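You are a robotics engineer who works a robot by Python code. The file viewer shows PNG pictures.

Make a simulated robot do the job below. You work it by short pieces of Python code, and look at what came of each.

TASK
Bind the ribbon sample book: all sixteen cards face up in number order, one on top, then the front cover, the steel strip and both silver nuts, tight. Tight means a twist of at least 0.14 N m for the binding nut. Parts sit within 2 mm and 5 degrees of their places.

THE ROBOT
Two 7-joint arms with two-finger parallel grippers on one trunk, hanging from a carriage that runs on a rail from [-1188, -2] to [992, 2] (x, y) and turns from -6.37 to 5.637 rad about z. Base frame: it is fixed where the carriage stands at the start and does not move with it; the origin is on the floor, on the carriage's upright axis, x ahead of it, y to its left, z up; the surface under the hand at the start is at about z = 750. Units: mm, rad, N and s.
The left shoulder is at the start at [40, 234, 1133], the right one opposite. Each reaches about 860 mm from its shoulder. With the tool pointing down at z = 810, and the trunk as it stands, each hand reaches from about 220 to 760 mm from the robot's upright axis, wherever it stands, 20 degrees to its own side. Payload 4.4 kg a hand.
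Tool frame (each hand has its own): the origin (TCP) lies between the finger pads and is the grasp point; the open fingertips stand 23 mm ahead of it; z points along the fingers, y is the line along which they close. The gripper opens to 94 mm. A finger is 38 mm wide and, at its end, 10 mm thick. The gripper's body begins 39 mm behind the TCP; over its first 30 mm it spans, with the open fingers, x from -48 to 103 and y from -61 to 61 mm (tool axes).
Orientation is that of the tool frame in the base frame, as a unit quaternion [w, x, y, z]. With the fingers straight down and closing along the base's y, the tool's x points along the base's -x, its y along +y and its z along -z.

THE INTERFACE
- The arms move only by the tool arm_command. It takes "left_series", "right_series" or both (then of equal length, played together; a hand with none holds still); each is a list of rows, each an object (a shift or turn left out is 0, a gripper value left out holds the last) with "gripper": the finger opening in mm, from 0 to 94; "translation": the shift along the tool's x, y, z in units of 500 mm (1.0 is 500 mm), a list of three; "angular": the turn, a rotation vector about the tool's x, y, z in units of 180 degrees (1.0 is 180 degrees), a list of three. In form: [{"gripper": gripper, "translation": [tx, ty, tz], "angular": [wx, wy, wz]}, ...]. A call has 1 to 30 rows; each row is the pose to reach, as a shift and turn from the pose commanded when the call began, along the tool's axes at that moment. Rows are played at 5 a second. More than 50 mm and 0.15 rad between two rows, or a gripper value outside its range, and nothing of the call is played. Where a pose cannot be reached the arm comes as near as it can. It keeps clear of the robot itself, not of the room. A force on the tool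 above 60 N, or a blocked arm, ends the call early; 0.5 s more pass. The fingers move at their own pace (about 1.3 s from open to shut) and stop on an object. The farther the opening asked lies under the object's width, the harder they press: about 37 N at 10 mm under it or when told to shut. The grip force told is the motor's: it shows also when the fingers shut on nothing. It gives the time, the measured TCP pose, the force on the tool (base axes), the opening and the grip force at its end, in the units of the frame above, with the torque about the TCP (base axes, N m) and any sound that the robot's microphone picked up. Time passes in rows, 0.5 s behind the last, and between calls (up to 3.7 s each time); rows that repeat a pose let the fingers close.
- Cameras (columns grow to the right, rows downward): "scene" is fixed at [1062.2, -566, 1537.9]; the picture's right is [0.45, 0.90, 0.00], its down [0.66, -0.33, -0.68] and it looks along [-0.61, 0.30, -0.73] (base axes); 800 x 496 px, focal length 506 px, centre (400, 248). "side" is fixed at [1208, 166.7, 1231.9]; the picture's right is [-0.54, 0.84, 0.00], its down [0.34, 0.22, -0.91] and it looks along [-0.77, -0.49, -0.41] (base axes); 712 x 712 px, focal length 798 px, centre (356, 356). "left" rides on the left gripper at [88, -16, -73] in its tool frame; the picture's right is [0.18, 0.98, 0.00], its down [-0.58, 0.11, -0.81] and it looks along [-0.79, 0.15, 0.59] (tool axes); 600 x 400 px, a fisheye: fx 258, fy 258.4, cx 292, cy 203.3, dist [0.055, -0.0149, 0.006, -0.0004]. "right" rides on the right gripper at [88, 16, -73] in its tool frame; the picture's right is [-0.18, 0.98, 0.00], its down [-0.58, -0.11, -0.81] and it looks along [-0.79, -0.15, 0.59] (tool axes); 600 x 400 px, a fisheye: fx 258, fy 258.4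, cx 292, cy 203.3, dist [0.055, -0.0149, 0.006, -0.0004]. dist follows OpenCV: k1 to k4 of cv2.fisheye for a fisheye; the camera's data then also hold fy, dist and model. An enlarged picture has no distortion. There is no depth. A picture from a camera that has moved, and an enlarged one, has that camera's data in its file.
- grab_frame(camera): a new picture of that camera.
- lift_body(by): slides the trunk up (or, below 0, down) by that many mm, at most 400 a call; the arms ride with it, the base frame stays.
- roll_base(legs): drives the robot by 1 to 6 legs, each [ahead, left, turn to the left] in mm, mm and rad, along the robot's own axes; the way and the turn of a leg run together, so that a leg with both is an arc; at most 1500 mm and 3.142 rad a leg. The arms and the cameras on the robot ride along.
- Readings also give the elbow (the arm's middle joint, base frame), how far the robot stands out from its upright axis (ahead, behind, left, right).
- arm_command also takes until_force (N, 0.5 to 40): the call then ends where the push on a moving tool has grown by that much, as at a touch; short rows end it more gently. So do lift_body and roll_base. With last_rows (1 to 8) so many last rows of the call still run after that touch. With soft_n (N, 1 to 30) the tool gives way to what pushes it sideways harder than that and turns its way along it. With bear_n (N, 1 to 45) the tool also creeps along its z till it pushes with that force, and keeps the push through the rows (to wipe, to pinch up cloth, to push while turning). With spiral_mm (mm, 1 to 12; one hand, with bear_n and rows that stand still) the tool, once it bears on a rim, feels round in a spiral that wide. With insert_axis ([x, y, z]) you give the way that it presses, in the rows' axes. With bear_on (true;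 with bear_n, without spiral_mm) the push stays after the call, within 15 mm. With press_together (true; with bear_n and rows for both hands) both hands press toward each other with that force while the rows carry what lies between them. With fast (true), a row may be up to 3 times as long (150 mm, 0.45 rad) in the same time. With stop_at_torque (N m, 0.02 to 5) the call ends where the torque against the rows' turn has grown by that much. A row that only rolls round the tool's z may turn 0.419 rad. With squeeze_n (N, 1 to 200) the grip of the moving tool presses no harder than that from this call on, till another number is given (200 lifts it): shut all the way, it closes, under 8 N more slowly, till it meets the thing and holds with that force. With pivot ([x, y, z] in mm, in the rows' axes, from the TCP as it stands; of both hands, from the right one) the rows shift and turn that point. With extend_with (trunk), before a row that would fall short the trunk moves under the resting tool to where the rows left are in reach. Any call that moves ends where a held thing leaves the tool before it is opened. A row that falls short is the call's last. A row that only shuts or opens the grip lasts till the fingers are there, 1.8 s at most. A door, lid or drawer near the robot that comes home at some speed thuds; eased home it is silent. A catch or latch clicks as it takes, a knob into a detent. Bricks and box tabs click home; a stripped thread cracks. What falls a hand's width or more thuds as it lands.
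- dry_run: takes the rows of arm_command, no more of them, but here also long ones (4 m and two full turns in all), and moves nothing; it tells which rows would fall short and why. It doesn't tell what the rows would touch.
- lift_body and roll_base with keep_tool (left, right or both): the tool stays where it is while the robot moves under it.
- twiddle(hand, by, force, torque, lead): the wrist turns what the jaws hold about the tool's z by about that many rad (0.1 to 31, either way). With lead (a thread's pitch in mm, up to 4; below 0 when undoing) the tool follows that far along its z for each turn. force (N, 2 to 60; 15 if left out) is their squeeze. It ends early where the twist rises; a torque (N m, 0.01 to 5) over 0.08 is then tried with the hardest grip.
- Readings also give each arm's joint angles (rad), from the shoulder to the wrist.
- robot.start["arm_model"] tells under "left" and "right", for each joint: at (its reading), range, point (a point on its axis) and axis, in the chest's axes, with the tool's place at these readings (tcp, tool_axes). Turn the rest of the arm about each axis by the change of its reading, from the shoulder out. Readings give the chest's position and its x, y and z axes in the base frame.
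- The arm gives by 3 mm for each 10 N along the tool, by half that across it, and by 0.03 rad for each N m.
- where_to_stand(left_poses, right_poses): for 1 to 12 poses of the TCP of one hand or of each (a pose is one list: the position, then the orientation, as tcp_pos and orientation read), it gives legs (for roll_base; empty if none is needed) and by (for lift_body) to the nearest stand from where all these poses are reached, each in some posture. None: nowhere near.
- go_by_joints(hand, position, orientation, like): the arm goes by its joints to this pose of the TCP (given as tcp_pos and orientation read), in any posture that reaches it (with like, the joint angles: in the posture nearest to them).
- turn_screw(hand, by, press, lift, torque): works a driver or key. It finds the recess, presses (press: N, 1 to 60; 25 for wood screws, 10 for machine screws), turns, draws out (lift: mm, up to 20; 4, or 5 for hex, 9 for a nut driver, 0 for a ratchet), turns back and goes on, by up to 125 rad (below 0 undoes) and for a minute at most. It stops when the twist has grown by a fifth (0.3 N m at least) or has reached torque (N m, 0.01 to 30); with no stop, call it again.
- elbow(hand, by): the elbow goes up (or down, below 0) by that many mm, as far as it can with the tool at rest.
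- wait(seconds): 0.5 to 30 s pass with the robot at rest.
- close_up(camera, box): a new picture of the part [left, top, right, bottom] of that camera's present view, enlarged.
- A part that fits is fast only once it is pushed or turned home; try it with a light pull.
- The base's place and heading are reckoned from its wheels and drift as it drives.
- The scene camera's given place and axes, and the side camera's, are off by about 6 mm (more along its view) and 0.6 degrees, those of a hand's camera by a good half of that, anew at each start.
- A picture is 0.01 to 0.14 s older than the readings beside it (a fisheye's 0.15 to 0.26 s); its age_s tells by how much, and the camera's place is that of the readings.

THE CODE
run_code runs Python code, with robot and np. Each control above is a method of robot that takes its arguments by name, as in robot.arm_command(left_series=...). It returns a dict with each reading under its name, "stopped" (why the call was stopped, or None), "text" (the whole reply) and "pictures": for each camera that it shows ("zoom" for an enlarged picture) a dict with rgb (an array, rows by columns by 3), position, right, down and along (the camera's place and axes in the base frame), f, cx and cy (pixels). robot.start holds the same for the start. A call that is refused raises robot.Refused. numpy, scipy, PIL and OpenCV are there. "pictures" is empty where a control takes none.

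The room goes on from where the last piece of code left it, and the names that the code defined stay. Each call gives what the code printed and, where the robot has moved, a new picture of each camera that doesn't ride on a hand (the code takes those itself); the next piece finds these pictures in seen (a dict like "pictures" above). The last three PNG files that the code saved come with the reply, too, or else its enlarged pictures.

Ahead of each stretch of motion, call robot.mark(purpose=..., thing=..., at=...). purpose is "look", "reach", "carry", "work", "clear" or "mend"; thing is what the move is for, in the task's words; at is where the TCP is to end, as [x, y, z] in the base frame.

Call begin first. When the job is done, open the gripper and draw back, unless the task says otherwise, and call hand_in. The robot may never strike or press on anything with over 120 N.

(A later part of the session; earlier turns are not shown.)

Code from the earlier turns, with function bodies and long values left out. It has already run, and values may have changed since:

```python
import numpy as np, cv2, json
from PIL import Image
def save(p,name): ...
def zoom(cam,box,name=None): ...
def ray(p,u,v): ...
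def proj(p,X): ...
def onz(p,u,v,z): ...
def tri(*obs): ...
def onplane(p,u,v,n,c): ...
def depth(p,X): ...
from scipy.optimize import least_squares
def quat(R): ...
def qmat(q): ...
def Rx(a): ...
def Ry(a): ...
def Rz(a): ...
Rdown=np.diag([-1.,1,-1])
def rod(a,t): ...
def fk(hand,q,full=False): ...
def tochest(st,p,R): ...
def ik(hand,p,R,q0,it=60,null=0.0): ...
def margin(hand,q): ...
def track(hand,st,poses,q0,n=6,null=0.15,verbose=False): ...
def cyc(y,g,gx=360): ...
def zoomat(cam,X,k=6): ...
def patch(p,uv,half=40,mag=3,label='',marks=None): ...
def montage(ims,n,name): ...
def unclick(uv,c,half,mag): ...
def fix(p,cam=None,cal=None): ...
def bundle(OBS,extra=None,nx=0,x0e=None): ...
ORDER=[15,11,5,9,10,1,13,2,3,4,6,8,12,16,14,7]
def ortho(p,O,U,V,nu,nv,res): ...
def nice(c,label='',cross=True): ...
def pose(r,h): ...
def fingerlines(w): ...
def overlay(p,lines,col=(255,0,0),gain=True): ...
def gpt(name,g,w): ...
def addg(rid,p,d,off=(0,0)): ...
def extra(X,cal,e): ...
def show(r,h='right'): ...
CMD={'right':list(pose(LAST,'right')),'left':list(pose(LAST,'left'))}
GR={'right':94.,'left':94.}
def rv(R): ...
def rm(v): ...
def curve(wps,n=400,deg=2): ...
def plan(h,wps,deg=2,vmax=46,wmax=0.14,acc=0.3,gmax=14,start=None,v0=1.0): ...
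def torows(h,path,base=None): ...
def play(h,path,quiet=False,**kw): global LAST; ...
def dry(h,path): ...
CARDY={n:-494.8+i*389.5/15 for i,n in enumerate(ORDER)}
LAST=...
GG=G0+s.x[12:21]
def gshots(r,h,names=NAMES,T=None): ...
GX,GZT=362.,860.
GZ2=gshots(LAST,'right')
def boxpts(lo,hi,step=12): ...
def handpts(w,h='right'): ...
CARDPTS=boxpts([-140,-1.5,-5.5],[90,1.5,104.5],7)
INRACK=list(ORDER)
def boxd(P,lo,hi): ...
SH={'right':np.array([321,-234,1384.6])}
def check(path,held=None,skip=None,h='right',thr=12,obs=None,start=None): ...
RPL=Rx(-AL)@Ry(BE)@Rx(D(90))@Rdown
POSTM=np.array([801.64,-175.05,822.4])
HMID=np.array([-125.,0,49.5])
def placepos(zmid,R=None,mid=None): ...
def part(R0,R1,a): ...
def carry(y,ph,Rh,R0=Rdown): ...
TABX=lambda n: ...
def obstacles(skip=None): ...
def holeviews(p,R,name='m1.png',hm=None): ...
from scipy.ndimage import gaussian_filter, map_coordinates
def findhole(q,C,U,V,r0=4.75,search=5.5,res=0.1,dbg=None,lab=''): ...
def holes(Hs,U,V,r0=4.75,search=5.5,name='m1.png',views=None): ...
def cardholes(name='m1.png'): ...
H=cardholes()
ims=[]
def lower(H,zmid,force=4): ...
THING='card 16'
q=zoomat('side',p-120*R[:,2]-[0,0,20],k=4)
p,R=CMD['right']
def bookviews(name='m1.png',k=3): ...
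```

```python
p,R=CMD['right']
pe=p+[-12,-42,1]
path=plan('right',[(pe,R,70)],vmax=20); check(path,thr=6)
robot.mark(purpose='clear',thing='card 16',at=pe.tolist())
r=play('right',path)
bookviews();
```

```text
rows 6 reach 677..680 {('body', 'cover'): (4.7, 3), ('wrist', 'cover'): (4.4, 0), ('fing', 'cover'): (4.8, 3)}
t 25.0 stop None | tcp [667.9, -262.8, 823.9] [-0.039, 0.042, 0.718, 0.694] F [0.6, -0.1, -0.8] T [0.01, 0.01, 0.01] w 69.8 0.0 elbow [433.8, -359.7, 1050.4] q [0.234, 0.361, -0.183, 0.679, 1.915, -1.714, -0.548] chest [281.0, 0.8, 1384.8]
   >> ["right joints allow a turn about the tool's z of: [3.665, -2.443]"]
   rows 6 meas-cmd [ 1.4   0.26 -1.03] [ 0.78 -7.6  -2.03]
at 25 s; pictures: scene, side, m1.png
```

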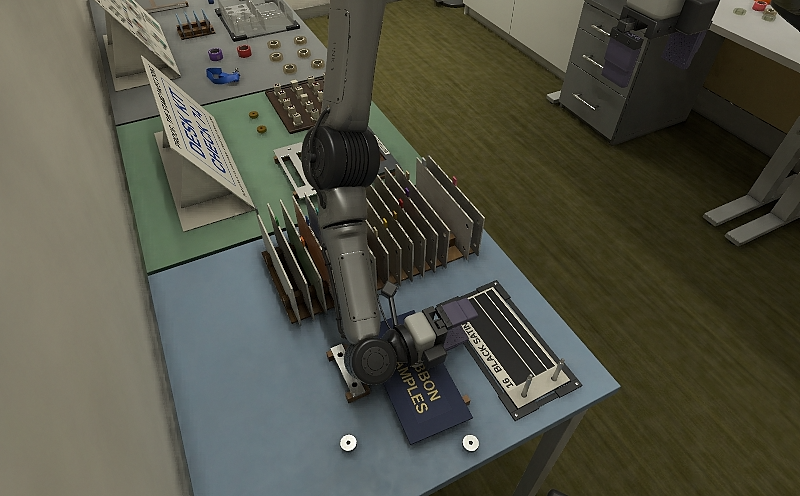

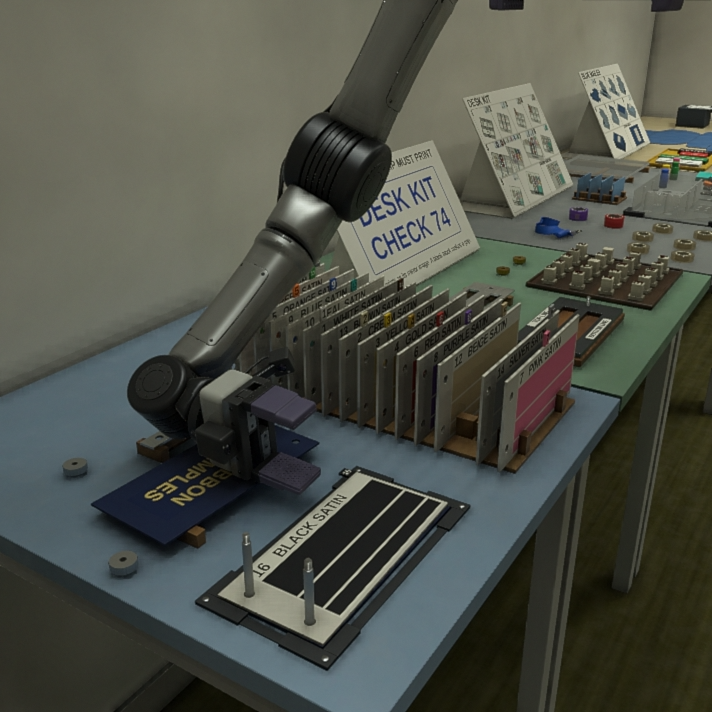

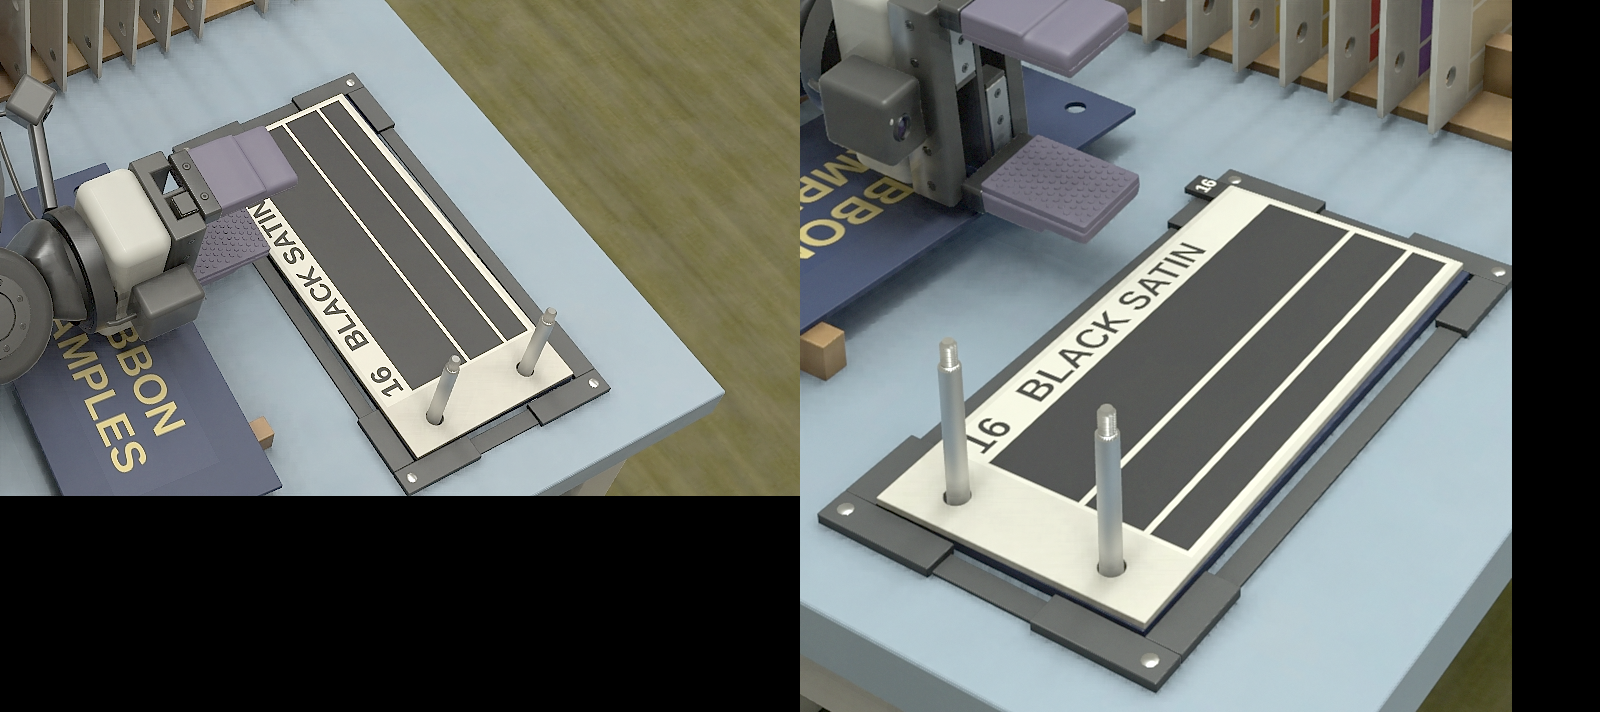

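```python
def topcorners(z,name='m1.png',which=(0,1,2,3)):
    ims=[]
    C=[('far+y',[587,-120,z]),('far-y',[587,-230,z]),('near+y',[817,-120,z]),('near-y',[817,-230,z])]
    for cam in('scene','side'):
        for i in which:
            nm,c=C[i]; ims.append(nice(ortho(fix(zoomat(cam,c)),c,[0,1,0],[1,0,0],201,201,0.1),nm+' '+cam))
    montage(ims,len(which),name)
topcorners(758.3)
```

```text
at 25 s; pictures: m1.png
```

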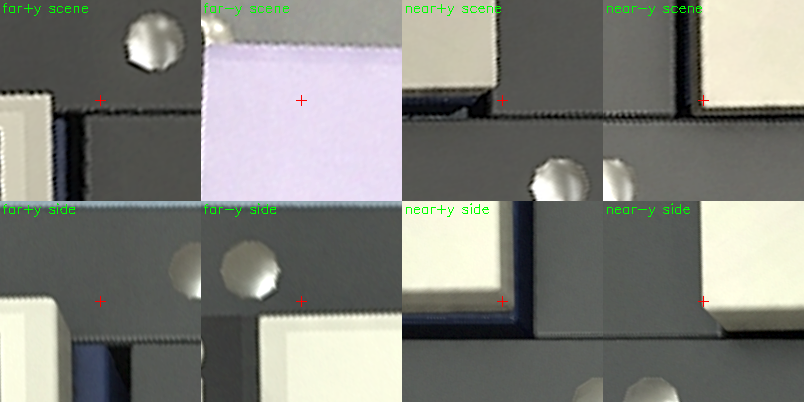

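```python
NSTACK=1
WIN=12.
def setgrip(path,g,frm=0):
    return [(p,R,(g if i>=frm else gg)) for i,(p,R,gg) in enumerate(path)]
def back_wps(p,y,R):
    return [(p+[-8,-8,45],R),([610,0.6*p[1]+0.4*y,950],part(R,Rdown,0.45)),([480,y,945],Rdown),([GX,y,925],Rdown),([GX,y,910],Rdown,None,0.6)]
def gripperpos(h='right',names=('s2-','s2+'),name=None):
    p,R=CMD[h]; Hs=[p+R@gpt(n,GG,10) for n in names]
    H=holes(Hs,R[:,1],R[:,2],r0=2.2,search=3.5,name=name)
    d=(H-np.array(Hs)).mean(0); print('  hand true-cmd',d,'each',(H-np.array(Hs)).ravel()); return d
p,R=CMD['right']
path=setgrip(plan('right',back_wps(p,CARDY[15],R)),WIN,2)
check(path); print(dry('right',path))
o=track('right',(280.5,0,1384.6),[(p,R) for p,R,g in path],LAST['right_joint angles'],n=1,null=0)
print(o[-1],min(x[2] for x in o))
```

```text
rows 17 reach 400..673 {('fing', 'cover'): (8.6, 0), ('body', 'cover'): (8.9, 0), ('wrist', 'cover'): (9.9, 0), ('wrist', 'strip'): (9.8, 0), ('fing', 'tab11'): (9.7, 16)}
every row is in reach
(array([-1.14,  0.73,  0.42,  2.09,  0.78, -1.07,  0.07]), np.float64(6.59214695825296e-07), np.float64(0.007190920739703399), array([  85.45, -493.06, 1246.54])) 0.00014477457486461454
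at 25 s; pictures: scene, side
```

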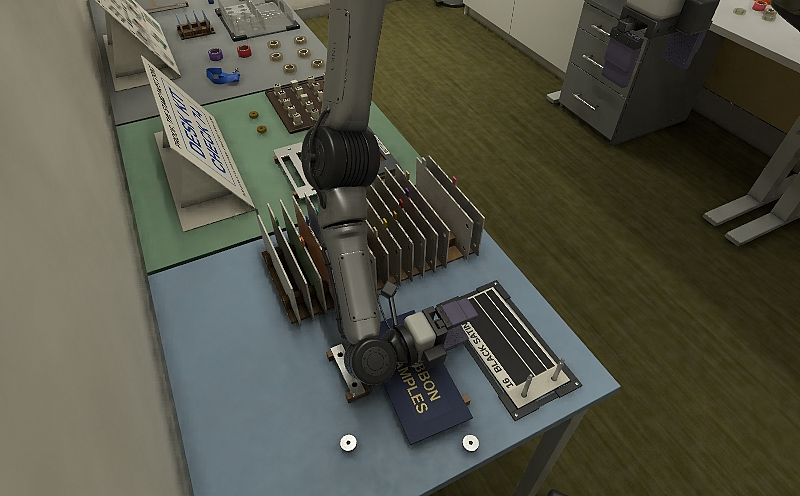

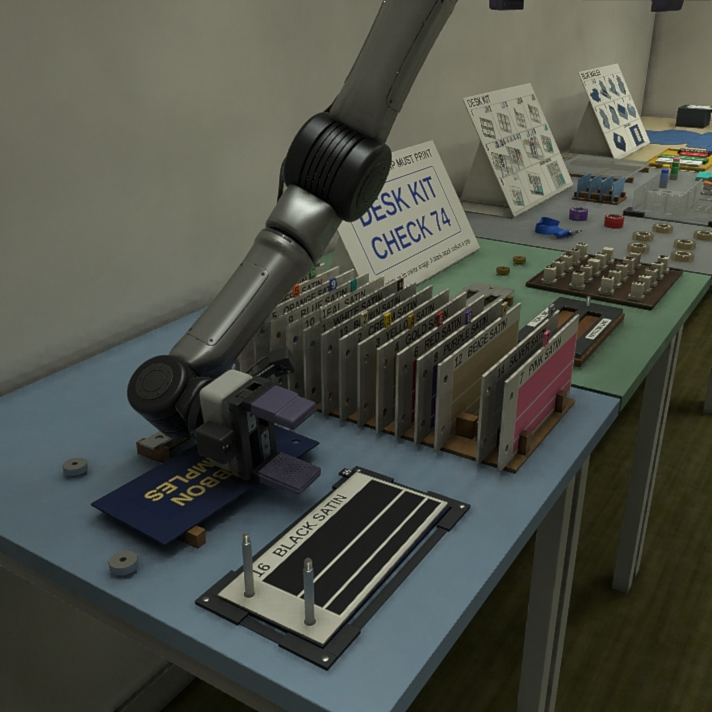

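```python
robot.mark(purpose='reach',thing='card 15',at=[GX,CARDY[15],GZT])
r=play('right',path)
d=gripperpos(name='m1.png')
```

```text
t 28.9 stop None | tcp [363.5, -492.8, 908.3] [0.001, -0.002, 1.0, 0.0] F [0.1, 0.4, 0.6] T [0.03, 0.01, 0.02] w 11.8 0.0 elbow [67.0, -434.3, 1199.6] q [-1.031, 0.534, 0.499, 2.086, 0.745, -1.23, -0.113] chest [280.2, 0.7, 1383.1]
   >> ["right joints allow a turn about the tool's z of: [3.84, -2.967]"]
   rows 17 meas-cmd [ 1.5  2.  -1.7] [-0. -2.  4.]
  hole [ 387.95 -532.19  956.28] gap 0.24 [2.27 0.08 2.21 0.09]
  hole [ 388.   -453.72  956.28] gap 0.12 [2.21 0.1  2.31 0.1 ]
  hand true-cmd [-0.59  1.85 -2.11] each [-0.62  1.85 -2.11 -0.56  1.84 -2.12]
at 29 s; pictures: scene, side, m1.png
```

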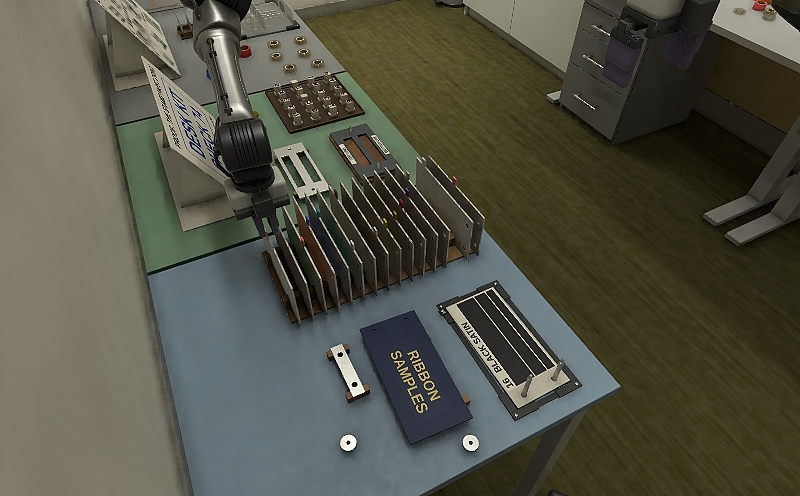

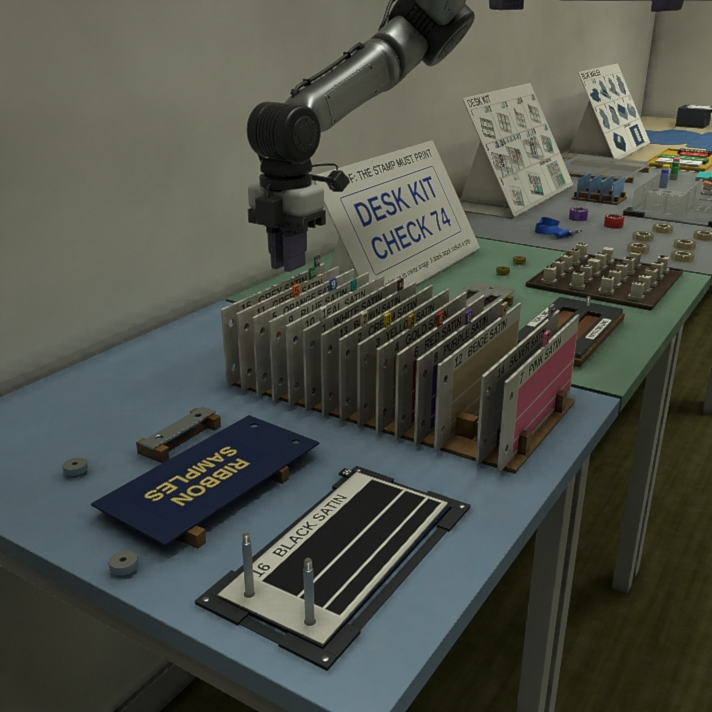

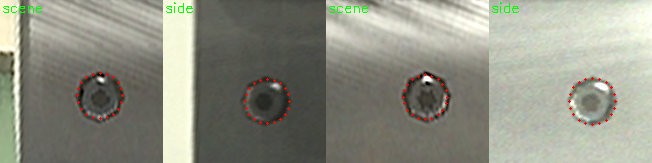

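```python
p0=np.array([GX,CARDY[16],GZT]); Hs=[p0+Rdown@gpt(n,GG,10) for n in('s2-','s2+')]
d16=(holes(Hs,Rdown[:,1],Rdown[:,2],r0=2.2,search=3.5,name=None,views=GZ2)-np.array(Hs)).mean(0); print('card16 grip true-nominal',d16)
HMID=np.array([-124.3,-0.2,46.8])
def pickcarry(n,d,go=True):
    global THING
    THING='card %d'%n
    y=CARDY[n]; pg=np.array([GX+d16[0],y,GZT+d16[2]])-d; p,R=CMD['right']
    a=plan('right',[(np.r_[pg[:2],p[2]-8],Rdown,WIN,0.6),(np.r_[pg[:2],p[2]-24],Rdown,WIN,0.6),(pg,Rdown,WIN,0.45)])
    a.append((pg,Rdown,0.))
    ph=placepos(831)
    w=carry(pg[1],ph,RPL); w[0]=([pg[0],pg[1],905],Rdown,0,0.8)
    b=plan('right',w,start=(pg,Rdown,0.))
    check(b,CARDPTS,n,start=(pg,Rdown,0.),thr=8); t=dry('right',a+b); print(t)
    if not go or 'every row is in reach' not in t: return None
    robot.mark(purpose='reach',thing=THING,at=pg.tolist())
    r=play('right',a,quiet=True)
    print('  grip',r['right_gripper_width'],r['right_gripper_force'],r['right_wrist_force'],r['right_wrist_torque'])
    if r['stopped'] or not 1.5<r['right_gripper_width']<4: return None
    gripperpos()
    robot.mark(purpose='carry',thing=THING,at=ph.tolist())
    r=play('right',b); INRACK.remove(n)
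    if r['stopped']: return None
    return cardholes()
H=pickcarry(15,d)
```

```text
hole [ 388.64 -196.3   906.59] gap 0.21 [2.32 0.1  2.34 0.05]
  hole [ 388.66 -117.69  906.66] gap 0.04 [2.31 0.08 2.31 0.04]
card16 grip true-nominal [ 0.08  0.24 -1.77]
rows 20 reach 406..657 {('held', 'c11'): (-1.5, 7), ('held', 'c5'): (2.6, 7), ('held', 'post2'): (5.9, 19)}
every row is in reach
  grip 2.3 37.1 [0.0, 0.2, -0.4] [0.0, -0.02, 0.03]
  hole [ 388.02 -534.39  906.81] gap 0.19 [2.24 0.13 2.2  0.09]
  hole [ 388.15 -455.78  906.88] gap 0.27 [2.22 0.15 2.32 0.05]
  hand true-cmd [-1.16  1.56 -1.9 ] each [-1.22  1.5  -1.93 -1.09  1.62 -1.87]
t 35.2 stop None | tcp [679.6, -221.2, 846.8] [-0.039, 0.043, 0.719, 0.693] F [0.2, 0.2, -0.3] T [-0.03, 0.06, -0.01] w 2.3 37.4 elbow [412.4, -319.2, 1029.2] q [0.162, 0.218, 0.075, 0.904, 1.669, -1.742, -0.372] chest [280.2, 0.5, 1383.4]
   >> ["right joints allow a turn about the tool's z of: [3.316, -2.618]"]
   rows 20 meas-cmd [ 1.31  0.09 -1.17] [-2.13 -6.21 -3.29]
  hole [ 802.95 -206.74  833.08] gap 0.06 [4.81 0.05 4.79 0.03]
  hole [ 802.93 -142.95  830.69] gap 0.01 [4.86 0.04 4.75 0.03]
  mid-post [1.12 0.15] z 830.40 spacing 63.83 yaw mrad 0.3 pitch mrad -37.4 in tool [-125.48   -0.66   46.97]
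at 35 s; pictures: scene, side, m1.png
```

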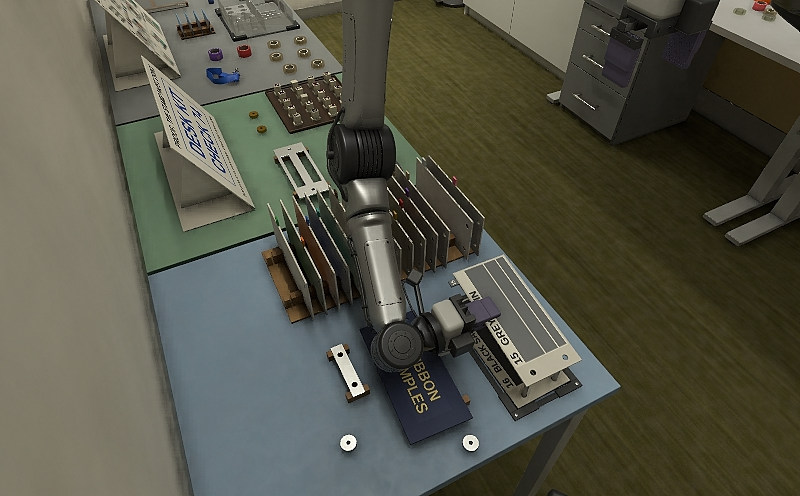

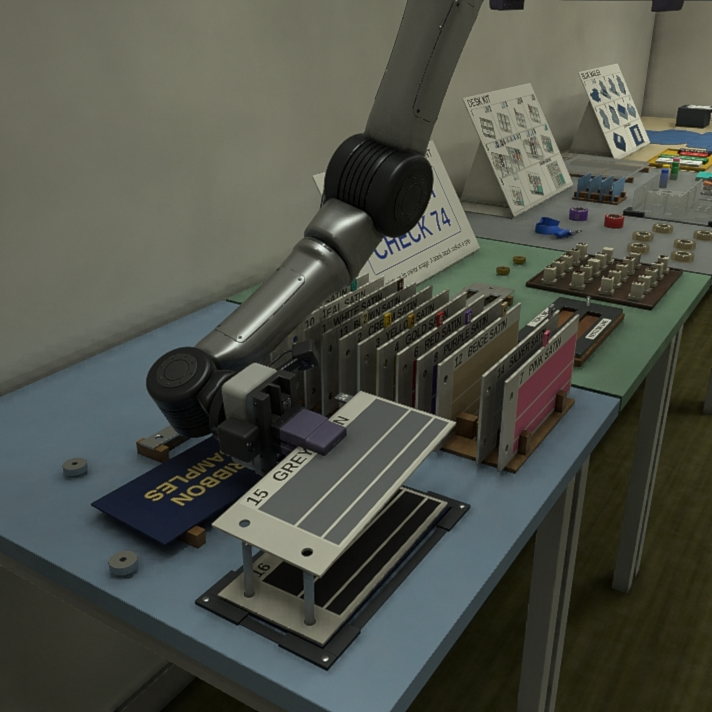

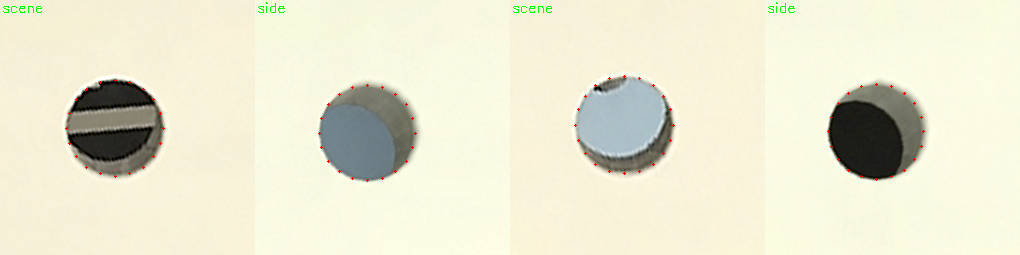

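```python
def rackcheck(ns=None,name='m1.png'):
    ims=[]
    ns=ns or [n for n in ORDER if n in INRACK]
    for cam in('scene','side'):
        for n in ns:
            P=np.array([501.65,CARDY[n],865.5]); ims.append(nice(ortho(fix(zoomat(cam,P)),P,[0,1,0],[1,0,0],101,121,0.1),'%d %s'%(n,cam[:2])))
    montage(ims,len(ns),name)
rackcheck()
P=np.array([272.3,CARDY[11],865.5]); Image.fromarray(nice(ortho(fix(zoomat('scene',P)),P,[0,1,0],[1,0,0],301,201,0.1),'11 back')).save('m2.png')
```

```text
at 35 s; pictures: m1.png, m2.png
```

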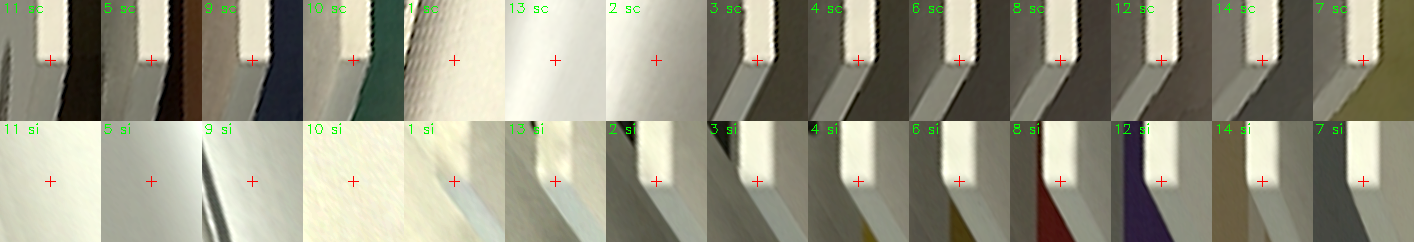

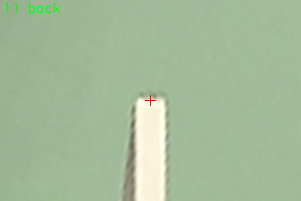

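```python
def check(path,held=None,skip=None,h='right',thr=12,obs=None,start=None,quiet=False):
    obs=obs or obstacles(skip); res={}; prev=start or (CMD[h][0],CMD[h][1],GR[h]); ds=[]
    names=list(obs); LO=np.array([obs[o][0] for o in names],float); HI=np.array([obs[o][1] for o in names],float)
    for i,(p,R,g) in enumerate(path):
        parts=handpts(max(g,3),h)
        if held is not None: parts['held']=held
        for a in(0.33,0.66,1):
            pp=prev[0]*(1-a)+p*a; RR=rm(a*rv(R@prev[1].T))@prev[1]
            for k,Q in parts.items():
                W=Q@RR.T+pp; near=((LO<W.max(0)+thr)&(HI>W.min(0)-thr)).all(1)
                for j in np.nonzero(near)[0]:
                    d=boxd(W,LO[j],HI[j]).min(); o=names[j]
                    if d<thr and d<res.get((k,o),(99,))[0]: res[k,o]=(round(float(d),1),i)
        ds.append(np.linalg.norm(p-162*R[:,2]-SH[h])); prev=(p,R,g)
    if not quiet: print('  rows',len(path),'reach %.0f..%.0f'%(min(ds),max(ds)),res)
    return res
def carry(y,ph,Rh,R0=Rdown):
    return [([GX,y,905],R0,0,0.8),([480,y,958],R0),([625,y,990],R0),([665,0.45*y+0.55*(ph[1]-5),968],part(R0,Rh,0.5)),(ph+[0,0,55],Rh),(ph,Rh,0,0.5)]
sv=list(INRACK); svn=NSTACK
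for n in range(14,0,-1):
    NSTACK=16-n; st=(np.array([GX,CARDY[n],GZT]),Rdown,0.)
    b=plan('right',carry(CARDY[n],placepos(831),RPL),start=st)
    res=check(b,CARDPTS,n,start=st,thr=14,quiet=True)
    ds=[np.linalg.norm(p-162*R[:,2]-SH['right']) for p,R,g in b]
    print(n,len(b),'%.0f'%min(ds),{k:v for k,v in res.items() if v[1]>1 and 'post' not in k[1]}); INRACK.remove(n)
INRACK[:]=sv; NSTACK=svn
```

```text
14 21 324 {}
13 21 325 {}
12 21 312 {}
11 21 387 {('fing', 'tab5'): (13.2, 2)}
10 21 345 {}
9 21 358 {('fing', 'tab5'): (13.2, 2)}
8 21 308 {}
7 21 333 {}
6 21 307 {}
5 21 372 {}
4 21 309 {}
3 21 312 {}
2 21 317 {}
1 21 334 {}
at 35 s; pictures: none, as the robot has not moved
```

```python
def release_next(n,nxt):
    global NSTACK
    p,R=CMD['right']; zs=755.3+3*NSTACK
    w=float(np.clip(2*(p[2]-1.5-20.3-zs),WIN,70))
    tabx=TABX(n)+315
    dy=-58 if 628<tabx<708 else -42
    out=p+[-28,dy,1.5]
    robot.mark(purpose='clear',thing='card %d'%n,at=out.tolist())
    wp=[(p+[-2,0.55*dy,0.5],R,w,0.5),(out+[0,-3,0],R,w,0.5)]
    NSTACK+=1
    if nxt is None:
        path=[(p,R,w)]+plan('right',wp,start=(p,R,w),v0=0.5); NSTACK-=1; check(path,thr=5); NSTACK+=1
        return play('right',path)
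    y=CARDY[nxt]
    wp+=[(out+[-4,-6,55],R,w),([605,0.6*out[1]+0.4*y,955],part(R,Rdown,0.45),w),([480,y,945],Rdown,w),([GX,y,925]-DH,Rdown,w),([GX,y,910]-DH,Rdown,w,0.6)]
    b=plan('right',wp,start=(p,R,w),v0=0.5)
    k=next(i for i,x in enumerate(b) if x[0][2]>p[2]+25)
    path=[(p,R,w)]+setgrip(b,WIN,k)
    NSTACK-=1; res=check(path,thr=6); NSTACK+=1
    t=dry('right',path); print(t)
    if any(v[0]<2 for v in res.values()) or 'every row' not in t: NSTACK-=1; print('NOT RUN'); return None
    r=play('right',path[:1],quiet=True)
    if r['stopped']: return r
    robot.mark(purpose='reach',thing='card %d'%nxt,at=[GX,y,GZT])
    return play('right',path[1:])
DH=np.array([-0.5,1.0,-1.9])
r=lower(H,806.5)
if not r['stopped']:
    r=release_next(15,14)
    d=gripperpos(); topcorners(755.3+3*NSTACK,'m2.png'); bookviews()
```

```text
t 36.9 stop None | tcp [676.7, -221.0, 823.2] [-0.039, 0.043, 0.719, 0.693] F [-0.2, -0.3, -0.6] T [-0.01, 0.01, -0.01] w 2.3 36.9 elbow [432.5, -316.0, 1034.4] q [0.216, 0.218, 0.061, 0.74, 1.648, -1.745, -0.483] chest [280.2, 0.5, 1383.4]
   >> ["right joints allow a turn about the tool's z of: [3.491, -2.443]"]
   rows 7 meas-cmd [-0.47  0.44 -0.87] [-2.13 -6.21 -3.29]
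  rows 20 reach 318..678 {('body', 'cover'): (5.1, 2), ('wrist', 'cover'): (4.5, 0)}
every row is in reach
t 42.6 stop None | tcp [363.8, -129.9, 911.0] [0.002, 0.001, 1.0, 0.0] F [0.5, 0.9, 1.1] T [-0.01, -0.02, 0.02] w 11.4 0.0 elbow [139.6, -367.5, 1083.3] q [-0.614, 0.417, -0.721, 2.351, -0.136, -1.632, 0.801] chest [280.2, 0.5, 1383.2]
   >> ["right joints allow a turn about the tool's z of: [1.571, -5.411]"]
   rows 19 meas-cmd [ 1.3   2.37 -0.9 ] [-0. -4. -2.]
  hole [ 389.92 -170.    959.42] gap 0.09 [2.31 0.09 2.31 0.05]
  hole [390.13 -91.4  959.32] gap 0.07 [2.35 0.07 2.31 0.05]
  hand true-cmd [ 0.96  1.57 -0.93] each [ 0.85  1.51 -0.87  1.06  1.62 -0.98]
at 43 s; pictures: scene, side, m2.png, m1.png
```

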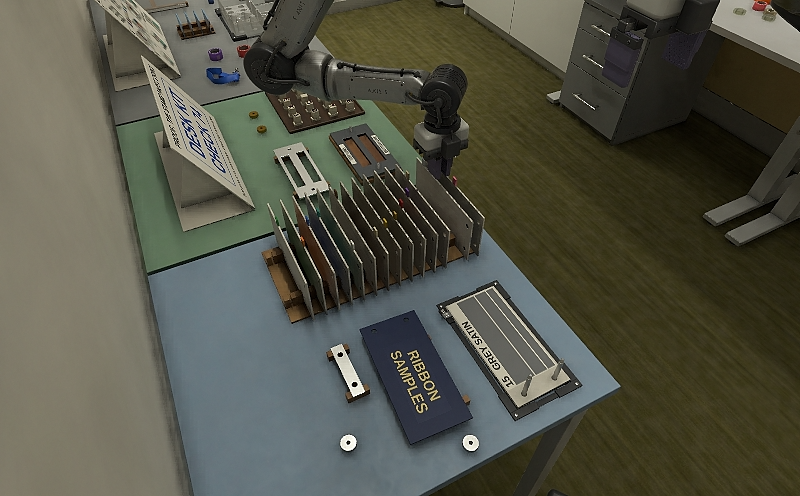

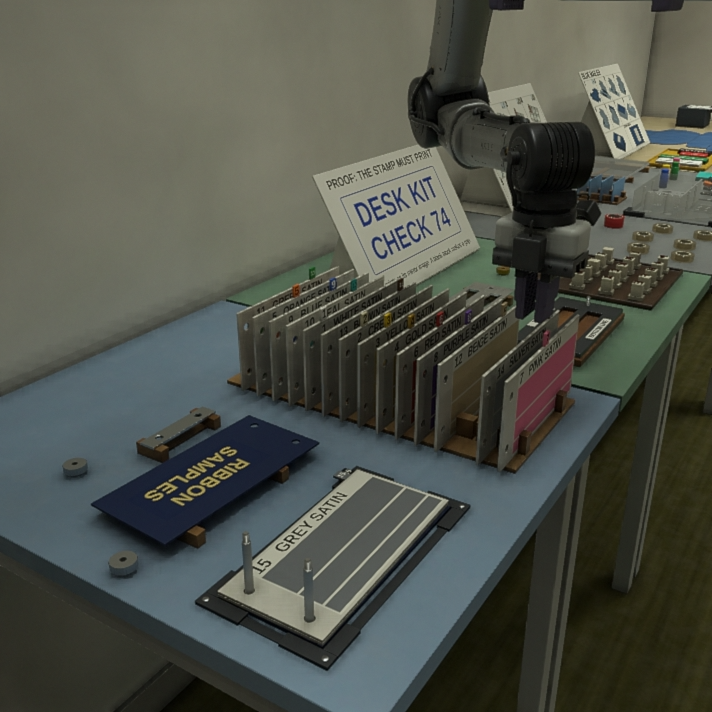

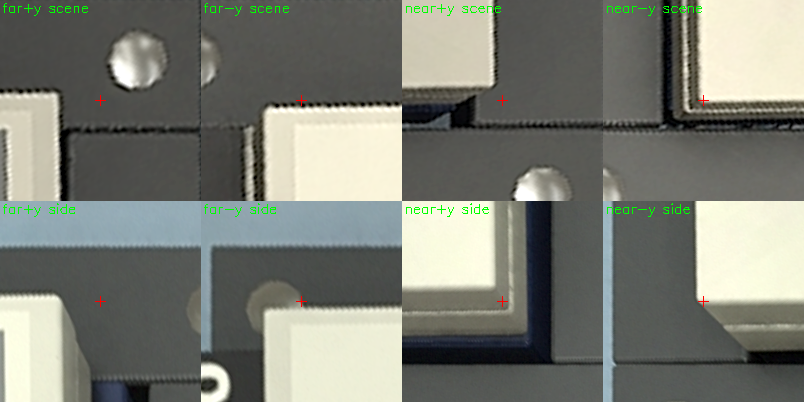

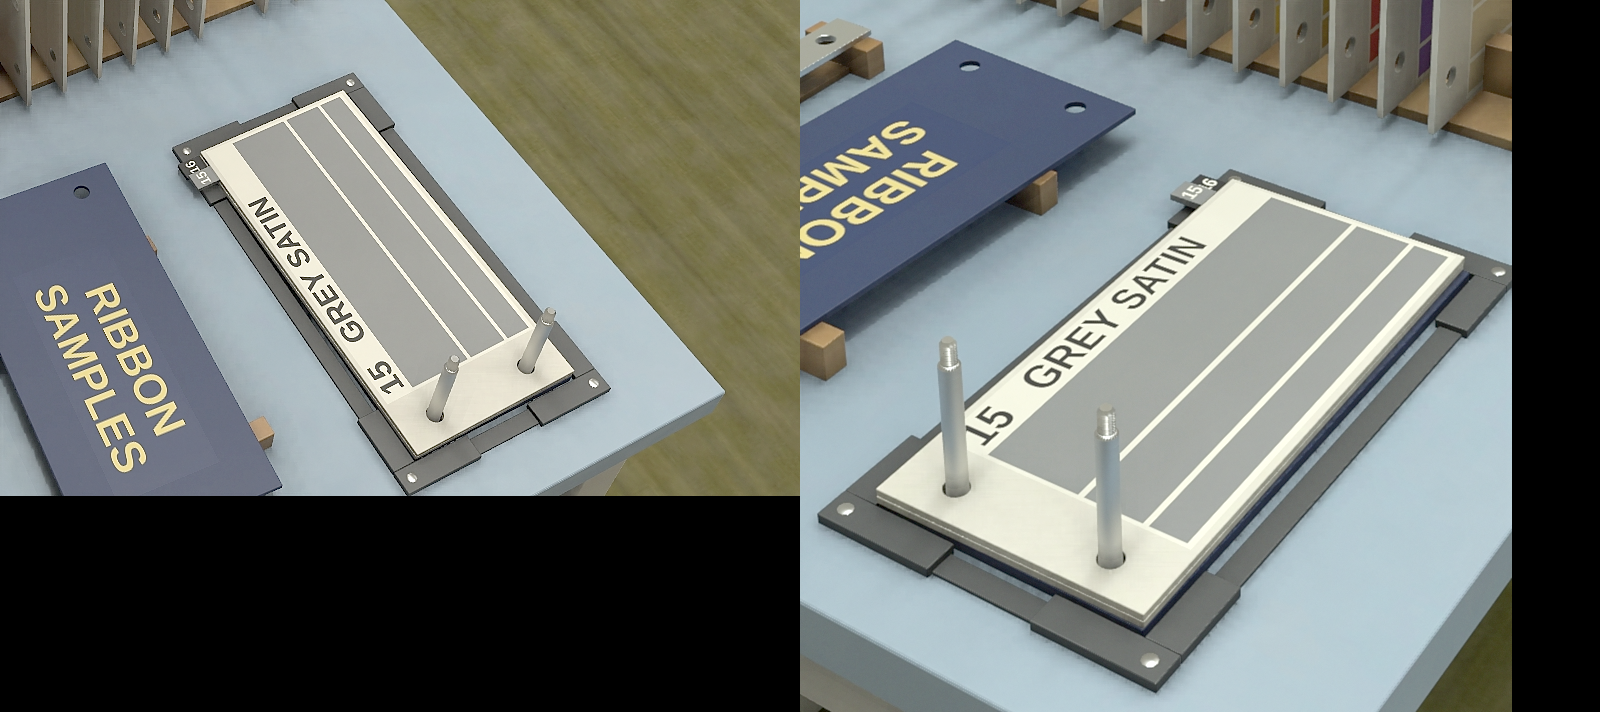

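```python
def pickcarry(n,d):
    global THING
    THING='card %d'%n
    if np.abs(d).max()>4: print('hand offset odd',d); return None
    y=CARDY[n]; pg=np.array([GX+d16[0],y,GZT+d16[2]])-d; p,R=CMD['right']
    a=plan('right',[(np.r_[pg[:2],p[2]-8],Rdown,WIN,0.6),(np.r_[pg[:2],p[2]-24],Rdown,WIN,0.6),(pg,Rdown,WIN,0.45)])
    a.append((pg,Rdown,0.))
    ph=placepos(831)
    w=carry(pg[1],ph,RPL); w[0]=([pg[0],pg[1],905],Rdown,0,0.8)
    b=plan('right',w,start=(pg,Rdown,0.))
    res=check(b,CARDPTS,n,start=(pg,Rdown,0.),thr=8); t=dry('right',a+b)
    if any(v[0]<3 for v in res.values()) or 'every row is in reach' not in t: print('NOT RUN',t); return None
    robot.mark(purpose='reach',thing=THING,at=pg.tolist())
    r=play('right',a,quiet=True)
    print('  grip',r['right_gripper_width'],r['right_gripper_force'],r['right_wrist_force'],r['right_wrist_torque'])
    if r['stopped'] or not 1.5<r['right_gripper_width']<4: return None
    robot.mark(purpose='carry',thing=THING,at=ph.tolist())
    r=play('right',b); INRACK.remove(n)
    if r['stopped']: return None
    return cardholes(name=None)
def lower(H,zmid,force=4):
    p,R=CMD['right']; mid=H.mean(0); dd=H[1]-H[0]; yaw=-dd[0]/dd[1]
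    Q=Rz(-yaw) if abs(yaw)>0.004 else np.eye(3)
    pe=np.r_[POSTM[:2],zmid]+Q@(p-mid); R=Q@R
    path=plan('right',[(np.r_[pe[:2],p[2]-2],R,0),(np.r_[pe[:2],p[2]-8],R,0),(pe,R,0)],vmax=5,acc=0.6)
    robot.mark(purpose='carry',thing=THING,at=pe.tolist())
    return play('right',path,until_force=force)
def docard(n,zmid=806.5):
    global d,H
    H=pickcarry(n,d)
    if H is None: return False
    if abs(np.linalg.norm(H[1]-H[0])-63.85)>0.4 or np.abs(H.mean(0)[:2]-POSTM[:2]).max()>3.5: print('holes odd'); return False
    r=lower(H,zmid)
    if r['stopped'] or np.linalg.norm(r['right_wrist_force'])>4: return False
    r=release_next(n,n-1 if n>1 else None)
    if r is None or r['stopped']: return False
    if n>1: d=gripperpos()
    return True
def state():
    topcorners(755.3+3*NSTACK,'m2.png',which=(0,2))
    b=zoomat('side',[735,-175,785],k=2.7); Image.fromarray(overlay(b,[])).save('m1.png')
HMID=np.array([-124.8,-0.4,46.8]); DH=np.array([0.3,1.5,-1.4])
print(docard(14)); state()
```

```text
rows 21 reach 324..657 {('held', 'table'): (7.3, 0), ('held', 'post2'): (6.1, 20)}
  grip 2.4 37.0 [-0.5, -1.0, 0.3] [-0.1, -0.03, 0.07]
t 49.4 stop None | tcp [680.0, -219.5, 848.4] [-0.04, 0.045, 0.719, 0.692] F [0.4, 0.0, -0.1] T [-0.05, 0.04, 0.0] w 2.4 37.2 elbow [407.4, -323.6, 1030.6] q [0.157, 0.239, 0.03, 0.918, 1.714, -1.714, -0.361] chest [280.2, 0.5, 1383.5]
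   >> ["right joints allow a turn about the tool's z of: [3.316, -2.618]"]
   rows 21 meas-cmd [2.18 1.78 0.17] [-3.65 -1.92 -4.7 ]
  hole [ 806.11 -205.91  834.44] gap 0.29 [4.84 0.03 4.81 0.03]
  hole [ 806.13 -142.12  831.93] gap 0.24 [4.87 0.03 4.81 0.03]
  mid-post [4.3  0.98] z 831.70 spacing 63.83 yaw mrad -0.3 pitch mrad -39.4 in tool [-128.97    0.85   47.76]
holes odd
False
at 49 s; pictures: scene, side, m2.png, m1.png
```

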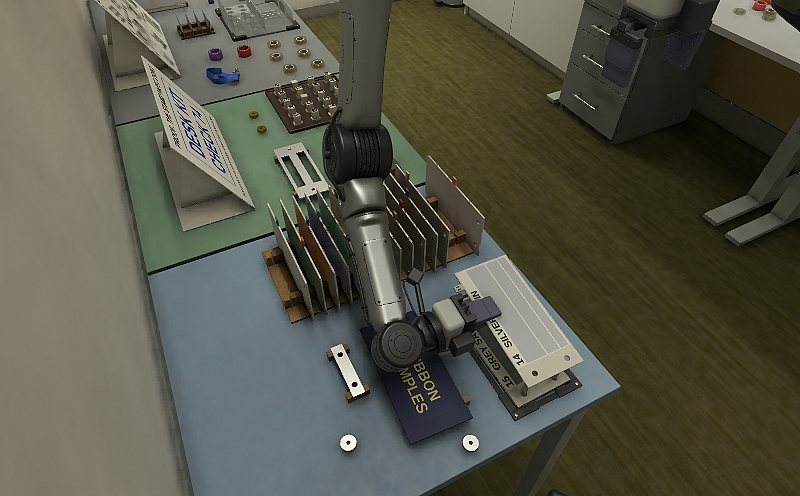

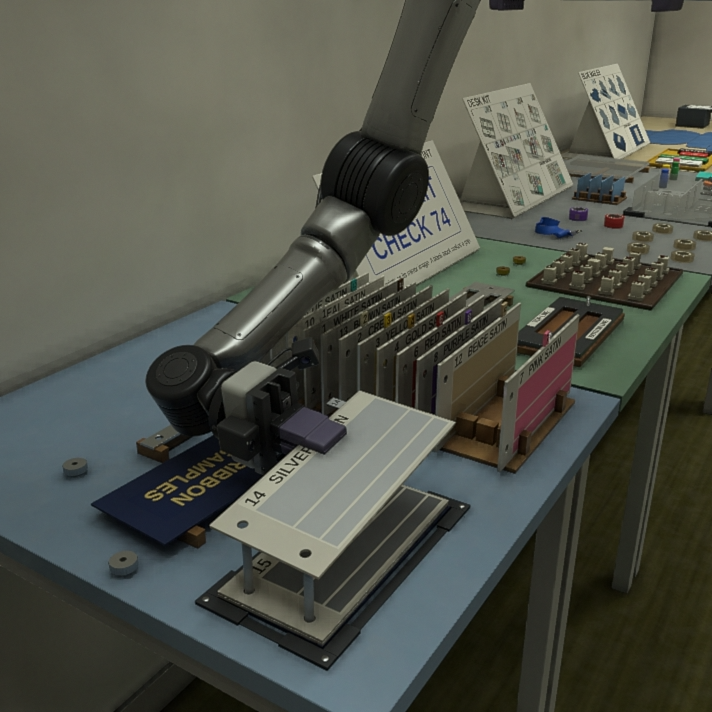

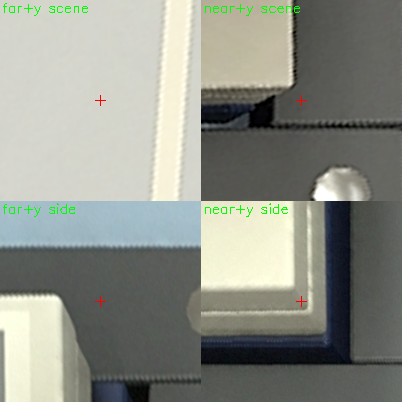

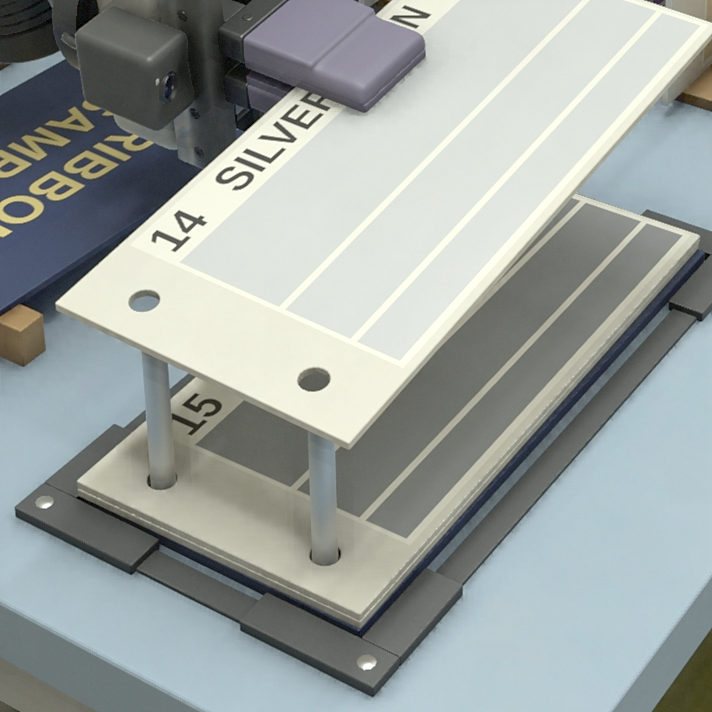

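```python
try: gripperpos()
except Exception as e: print(e)
def cardholes(name='m1.png'):
    p,R=CMD['right']; Hs=[p+R@(HMID+[0,1.5,s*32]) for s in(-1,1)]
    H=holes(Hs,R[:,0],R[:,2],name=name,search=7)-1.5*R[:,1]
    mid=H.mean(0); d=H[1]-H[0]
    print('  mid-post',mid[:2]-POSTM[:2],'z %.2f'%mid[2],'spacing %.2f'%np.linalg.norm(d),'yaw mrad %.1f'%(-1000*d[0]/d[1]),'pitch mrad %.1f'%(1000*d[2]/d[1]),'in tool',R.T@(mid-p))
    return H
def lower(H,zmid,force=4):
    p,R=CMD['right']; mid=H.mean(0); dd=H[1]-H[0]; yaw=-dd[0]/dd[1]
    Q=Rz(-yaw) if abs(yaw)>0.004 else np.eye(3)
    pe=np.r_[POSTM[:2],zmid]+Q@(p-mid); R=Q@R
    path=plan('right',[(np.r_[pe[:2],p[2]-1],R,0),(np.r_[pe[:2],p[2]-7],R,0),(pe,R,0)],vmax=5,acc=0.6)
    robot.mark(purpose='carry',thing=THING,at=pe.tolist())
    return play('right',path,until_force=force)
def finish(n,zmid=806.5):
    global d
    r=lower(H,zmid)
    if r['stopped'] or np.linalg.norm(r['right_wrist_force'])>6: return False
    r=release_next(n,n-1 if n>1 else None)
    if r is None or r['stopped']: return False
    if n>1: d=gripperpos()
    return True
def docard(n,zmid=806.5):
    global H
    H=pickcarry(n,d)
    if H is None: return False
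    if abs(np.linalg.norm(H[1]-H[0])-63.85)>0.4 or np.abs(H.mean(0)[:2]-POSTM[:2]).max()>6: print('holes odd'); return False
    return finish(n,zmid)
print(finish(14)); state()
```

```text
hole [ 698.74 -273.55  806.45] gap 1.41 [2.05 0.19 2.34 0.06]
  hole [ 710.19 -268.16  886.85] gap 0.10 [1.98 0.11 2.34 0.07]
  hand true-cmd [ 0.27 -1.1  -0.03] each [-0.67 -2.43 -1.3   1.22  0.23  1.24]
t 51.3 stop None | tcp [674.6, -222.6, 823.3] [-0.041, 0.044, 0.72, 0.692] F [0.4, 0.7, 0.0] T [-0.04, -0.03, 0.0] w 2.4 36.8 elbow [424.7, -320.8, 1031.9] q [0.204, 0.237, 0.016, 0.761, 1.695, -1.726, -0.475] chest [280.3, 0.5, 1383.5]
   >> ["right joints allow a turn about the tool's z of: [3.491, -2.443]"]
   rows 8 meas-cmd [ 1.08 -0.34  0.27] [-4.86 -1.95 -1.78]
  rows 20 reach 320..677 {('body', 'cover'): (4.0, 2), ('wrist', 'cover'): (3.5, 0), ('fing', 'cover'): (5.7, 3)}
every row is in reach
t 56.9 stop None | tcp [361.1, -338.6, 911.0] [0.003, 0.0, 1.0, 0.0] F [0.1, -1.1, 0.1] T [0.0, -0.02, 0.01] w 11.9 0.0 elbow [75.2, -443.3, 1193.3] q [-1.016, 0.59, 0.052, 2.347, 0.358, -1.274, 0.387] chest [280.3, 0.6, 1383.3]
   >> ["right joints allow a turn about the tool's z of: [1.92, -4.363]"]
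   rows 19 meas-cmd [-0.6  1.9 -0.4] [-0. -6. -0.]
  hole [ 386.28 -379.3   958.88] gap 0.52 [2.24 0.09 2.17 0.09]
  hole [ 386.52 -300.71  958.98] gap 0.42 [2.3  0.08 2.32 0.05]
  hand true-cmd [-1.87  0.5  -0.87] each [-1.99  0.45 -0.91 -1.75  0.55 -0.82]
True
at 57 s; pictures: scene, side, m2.png, m1.png
```

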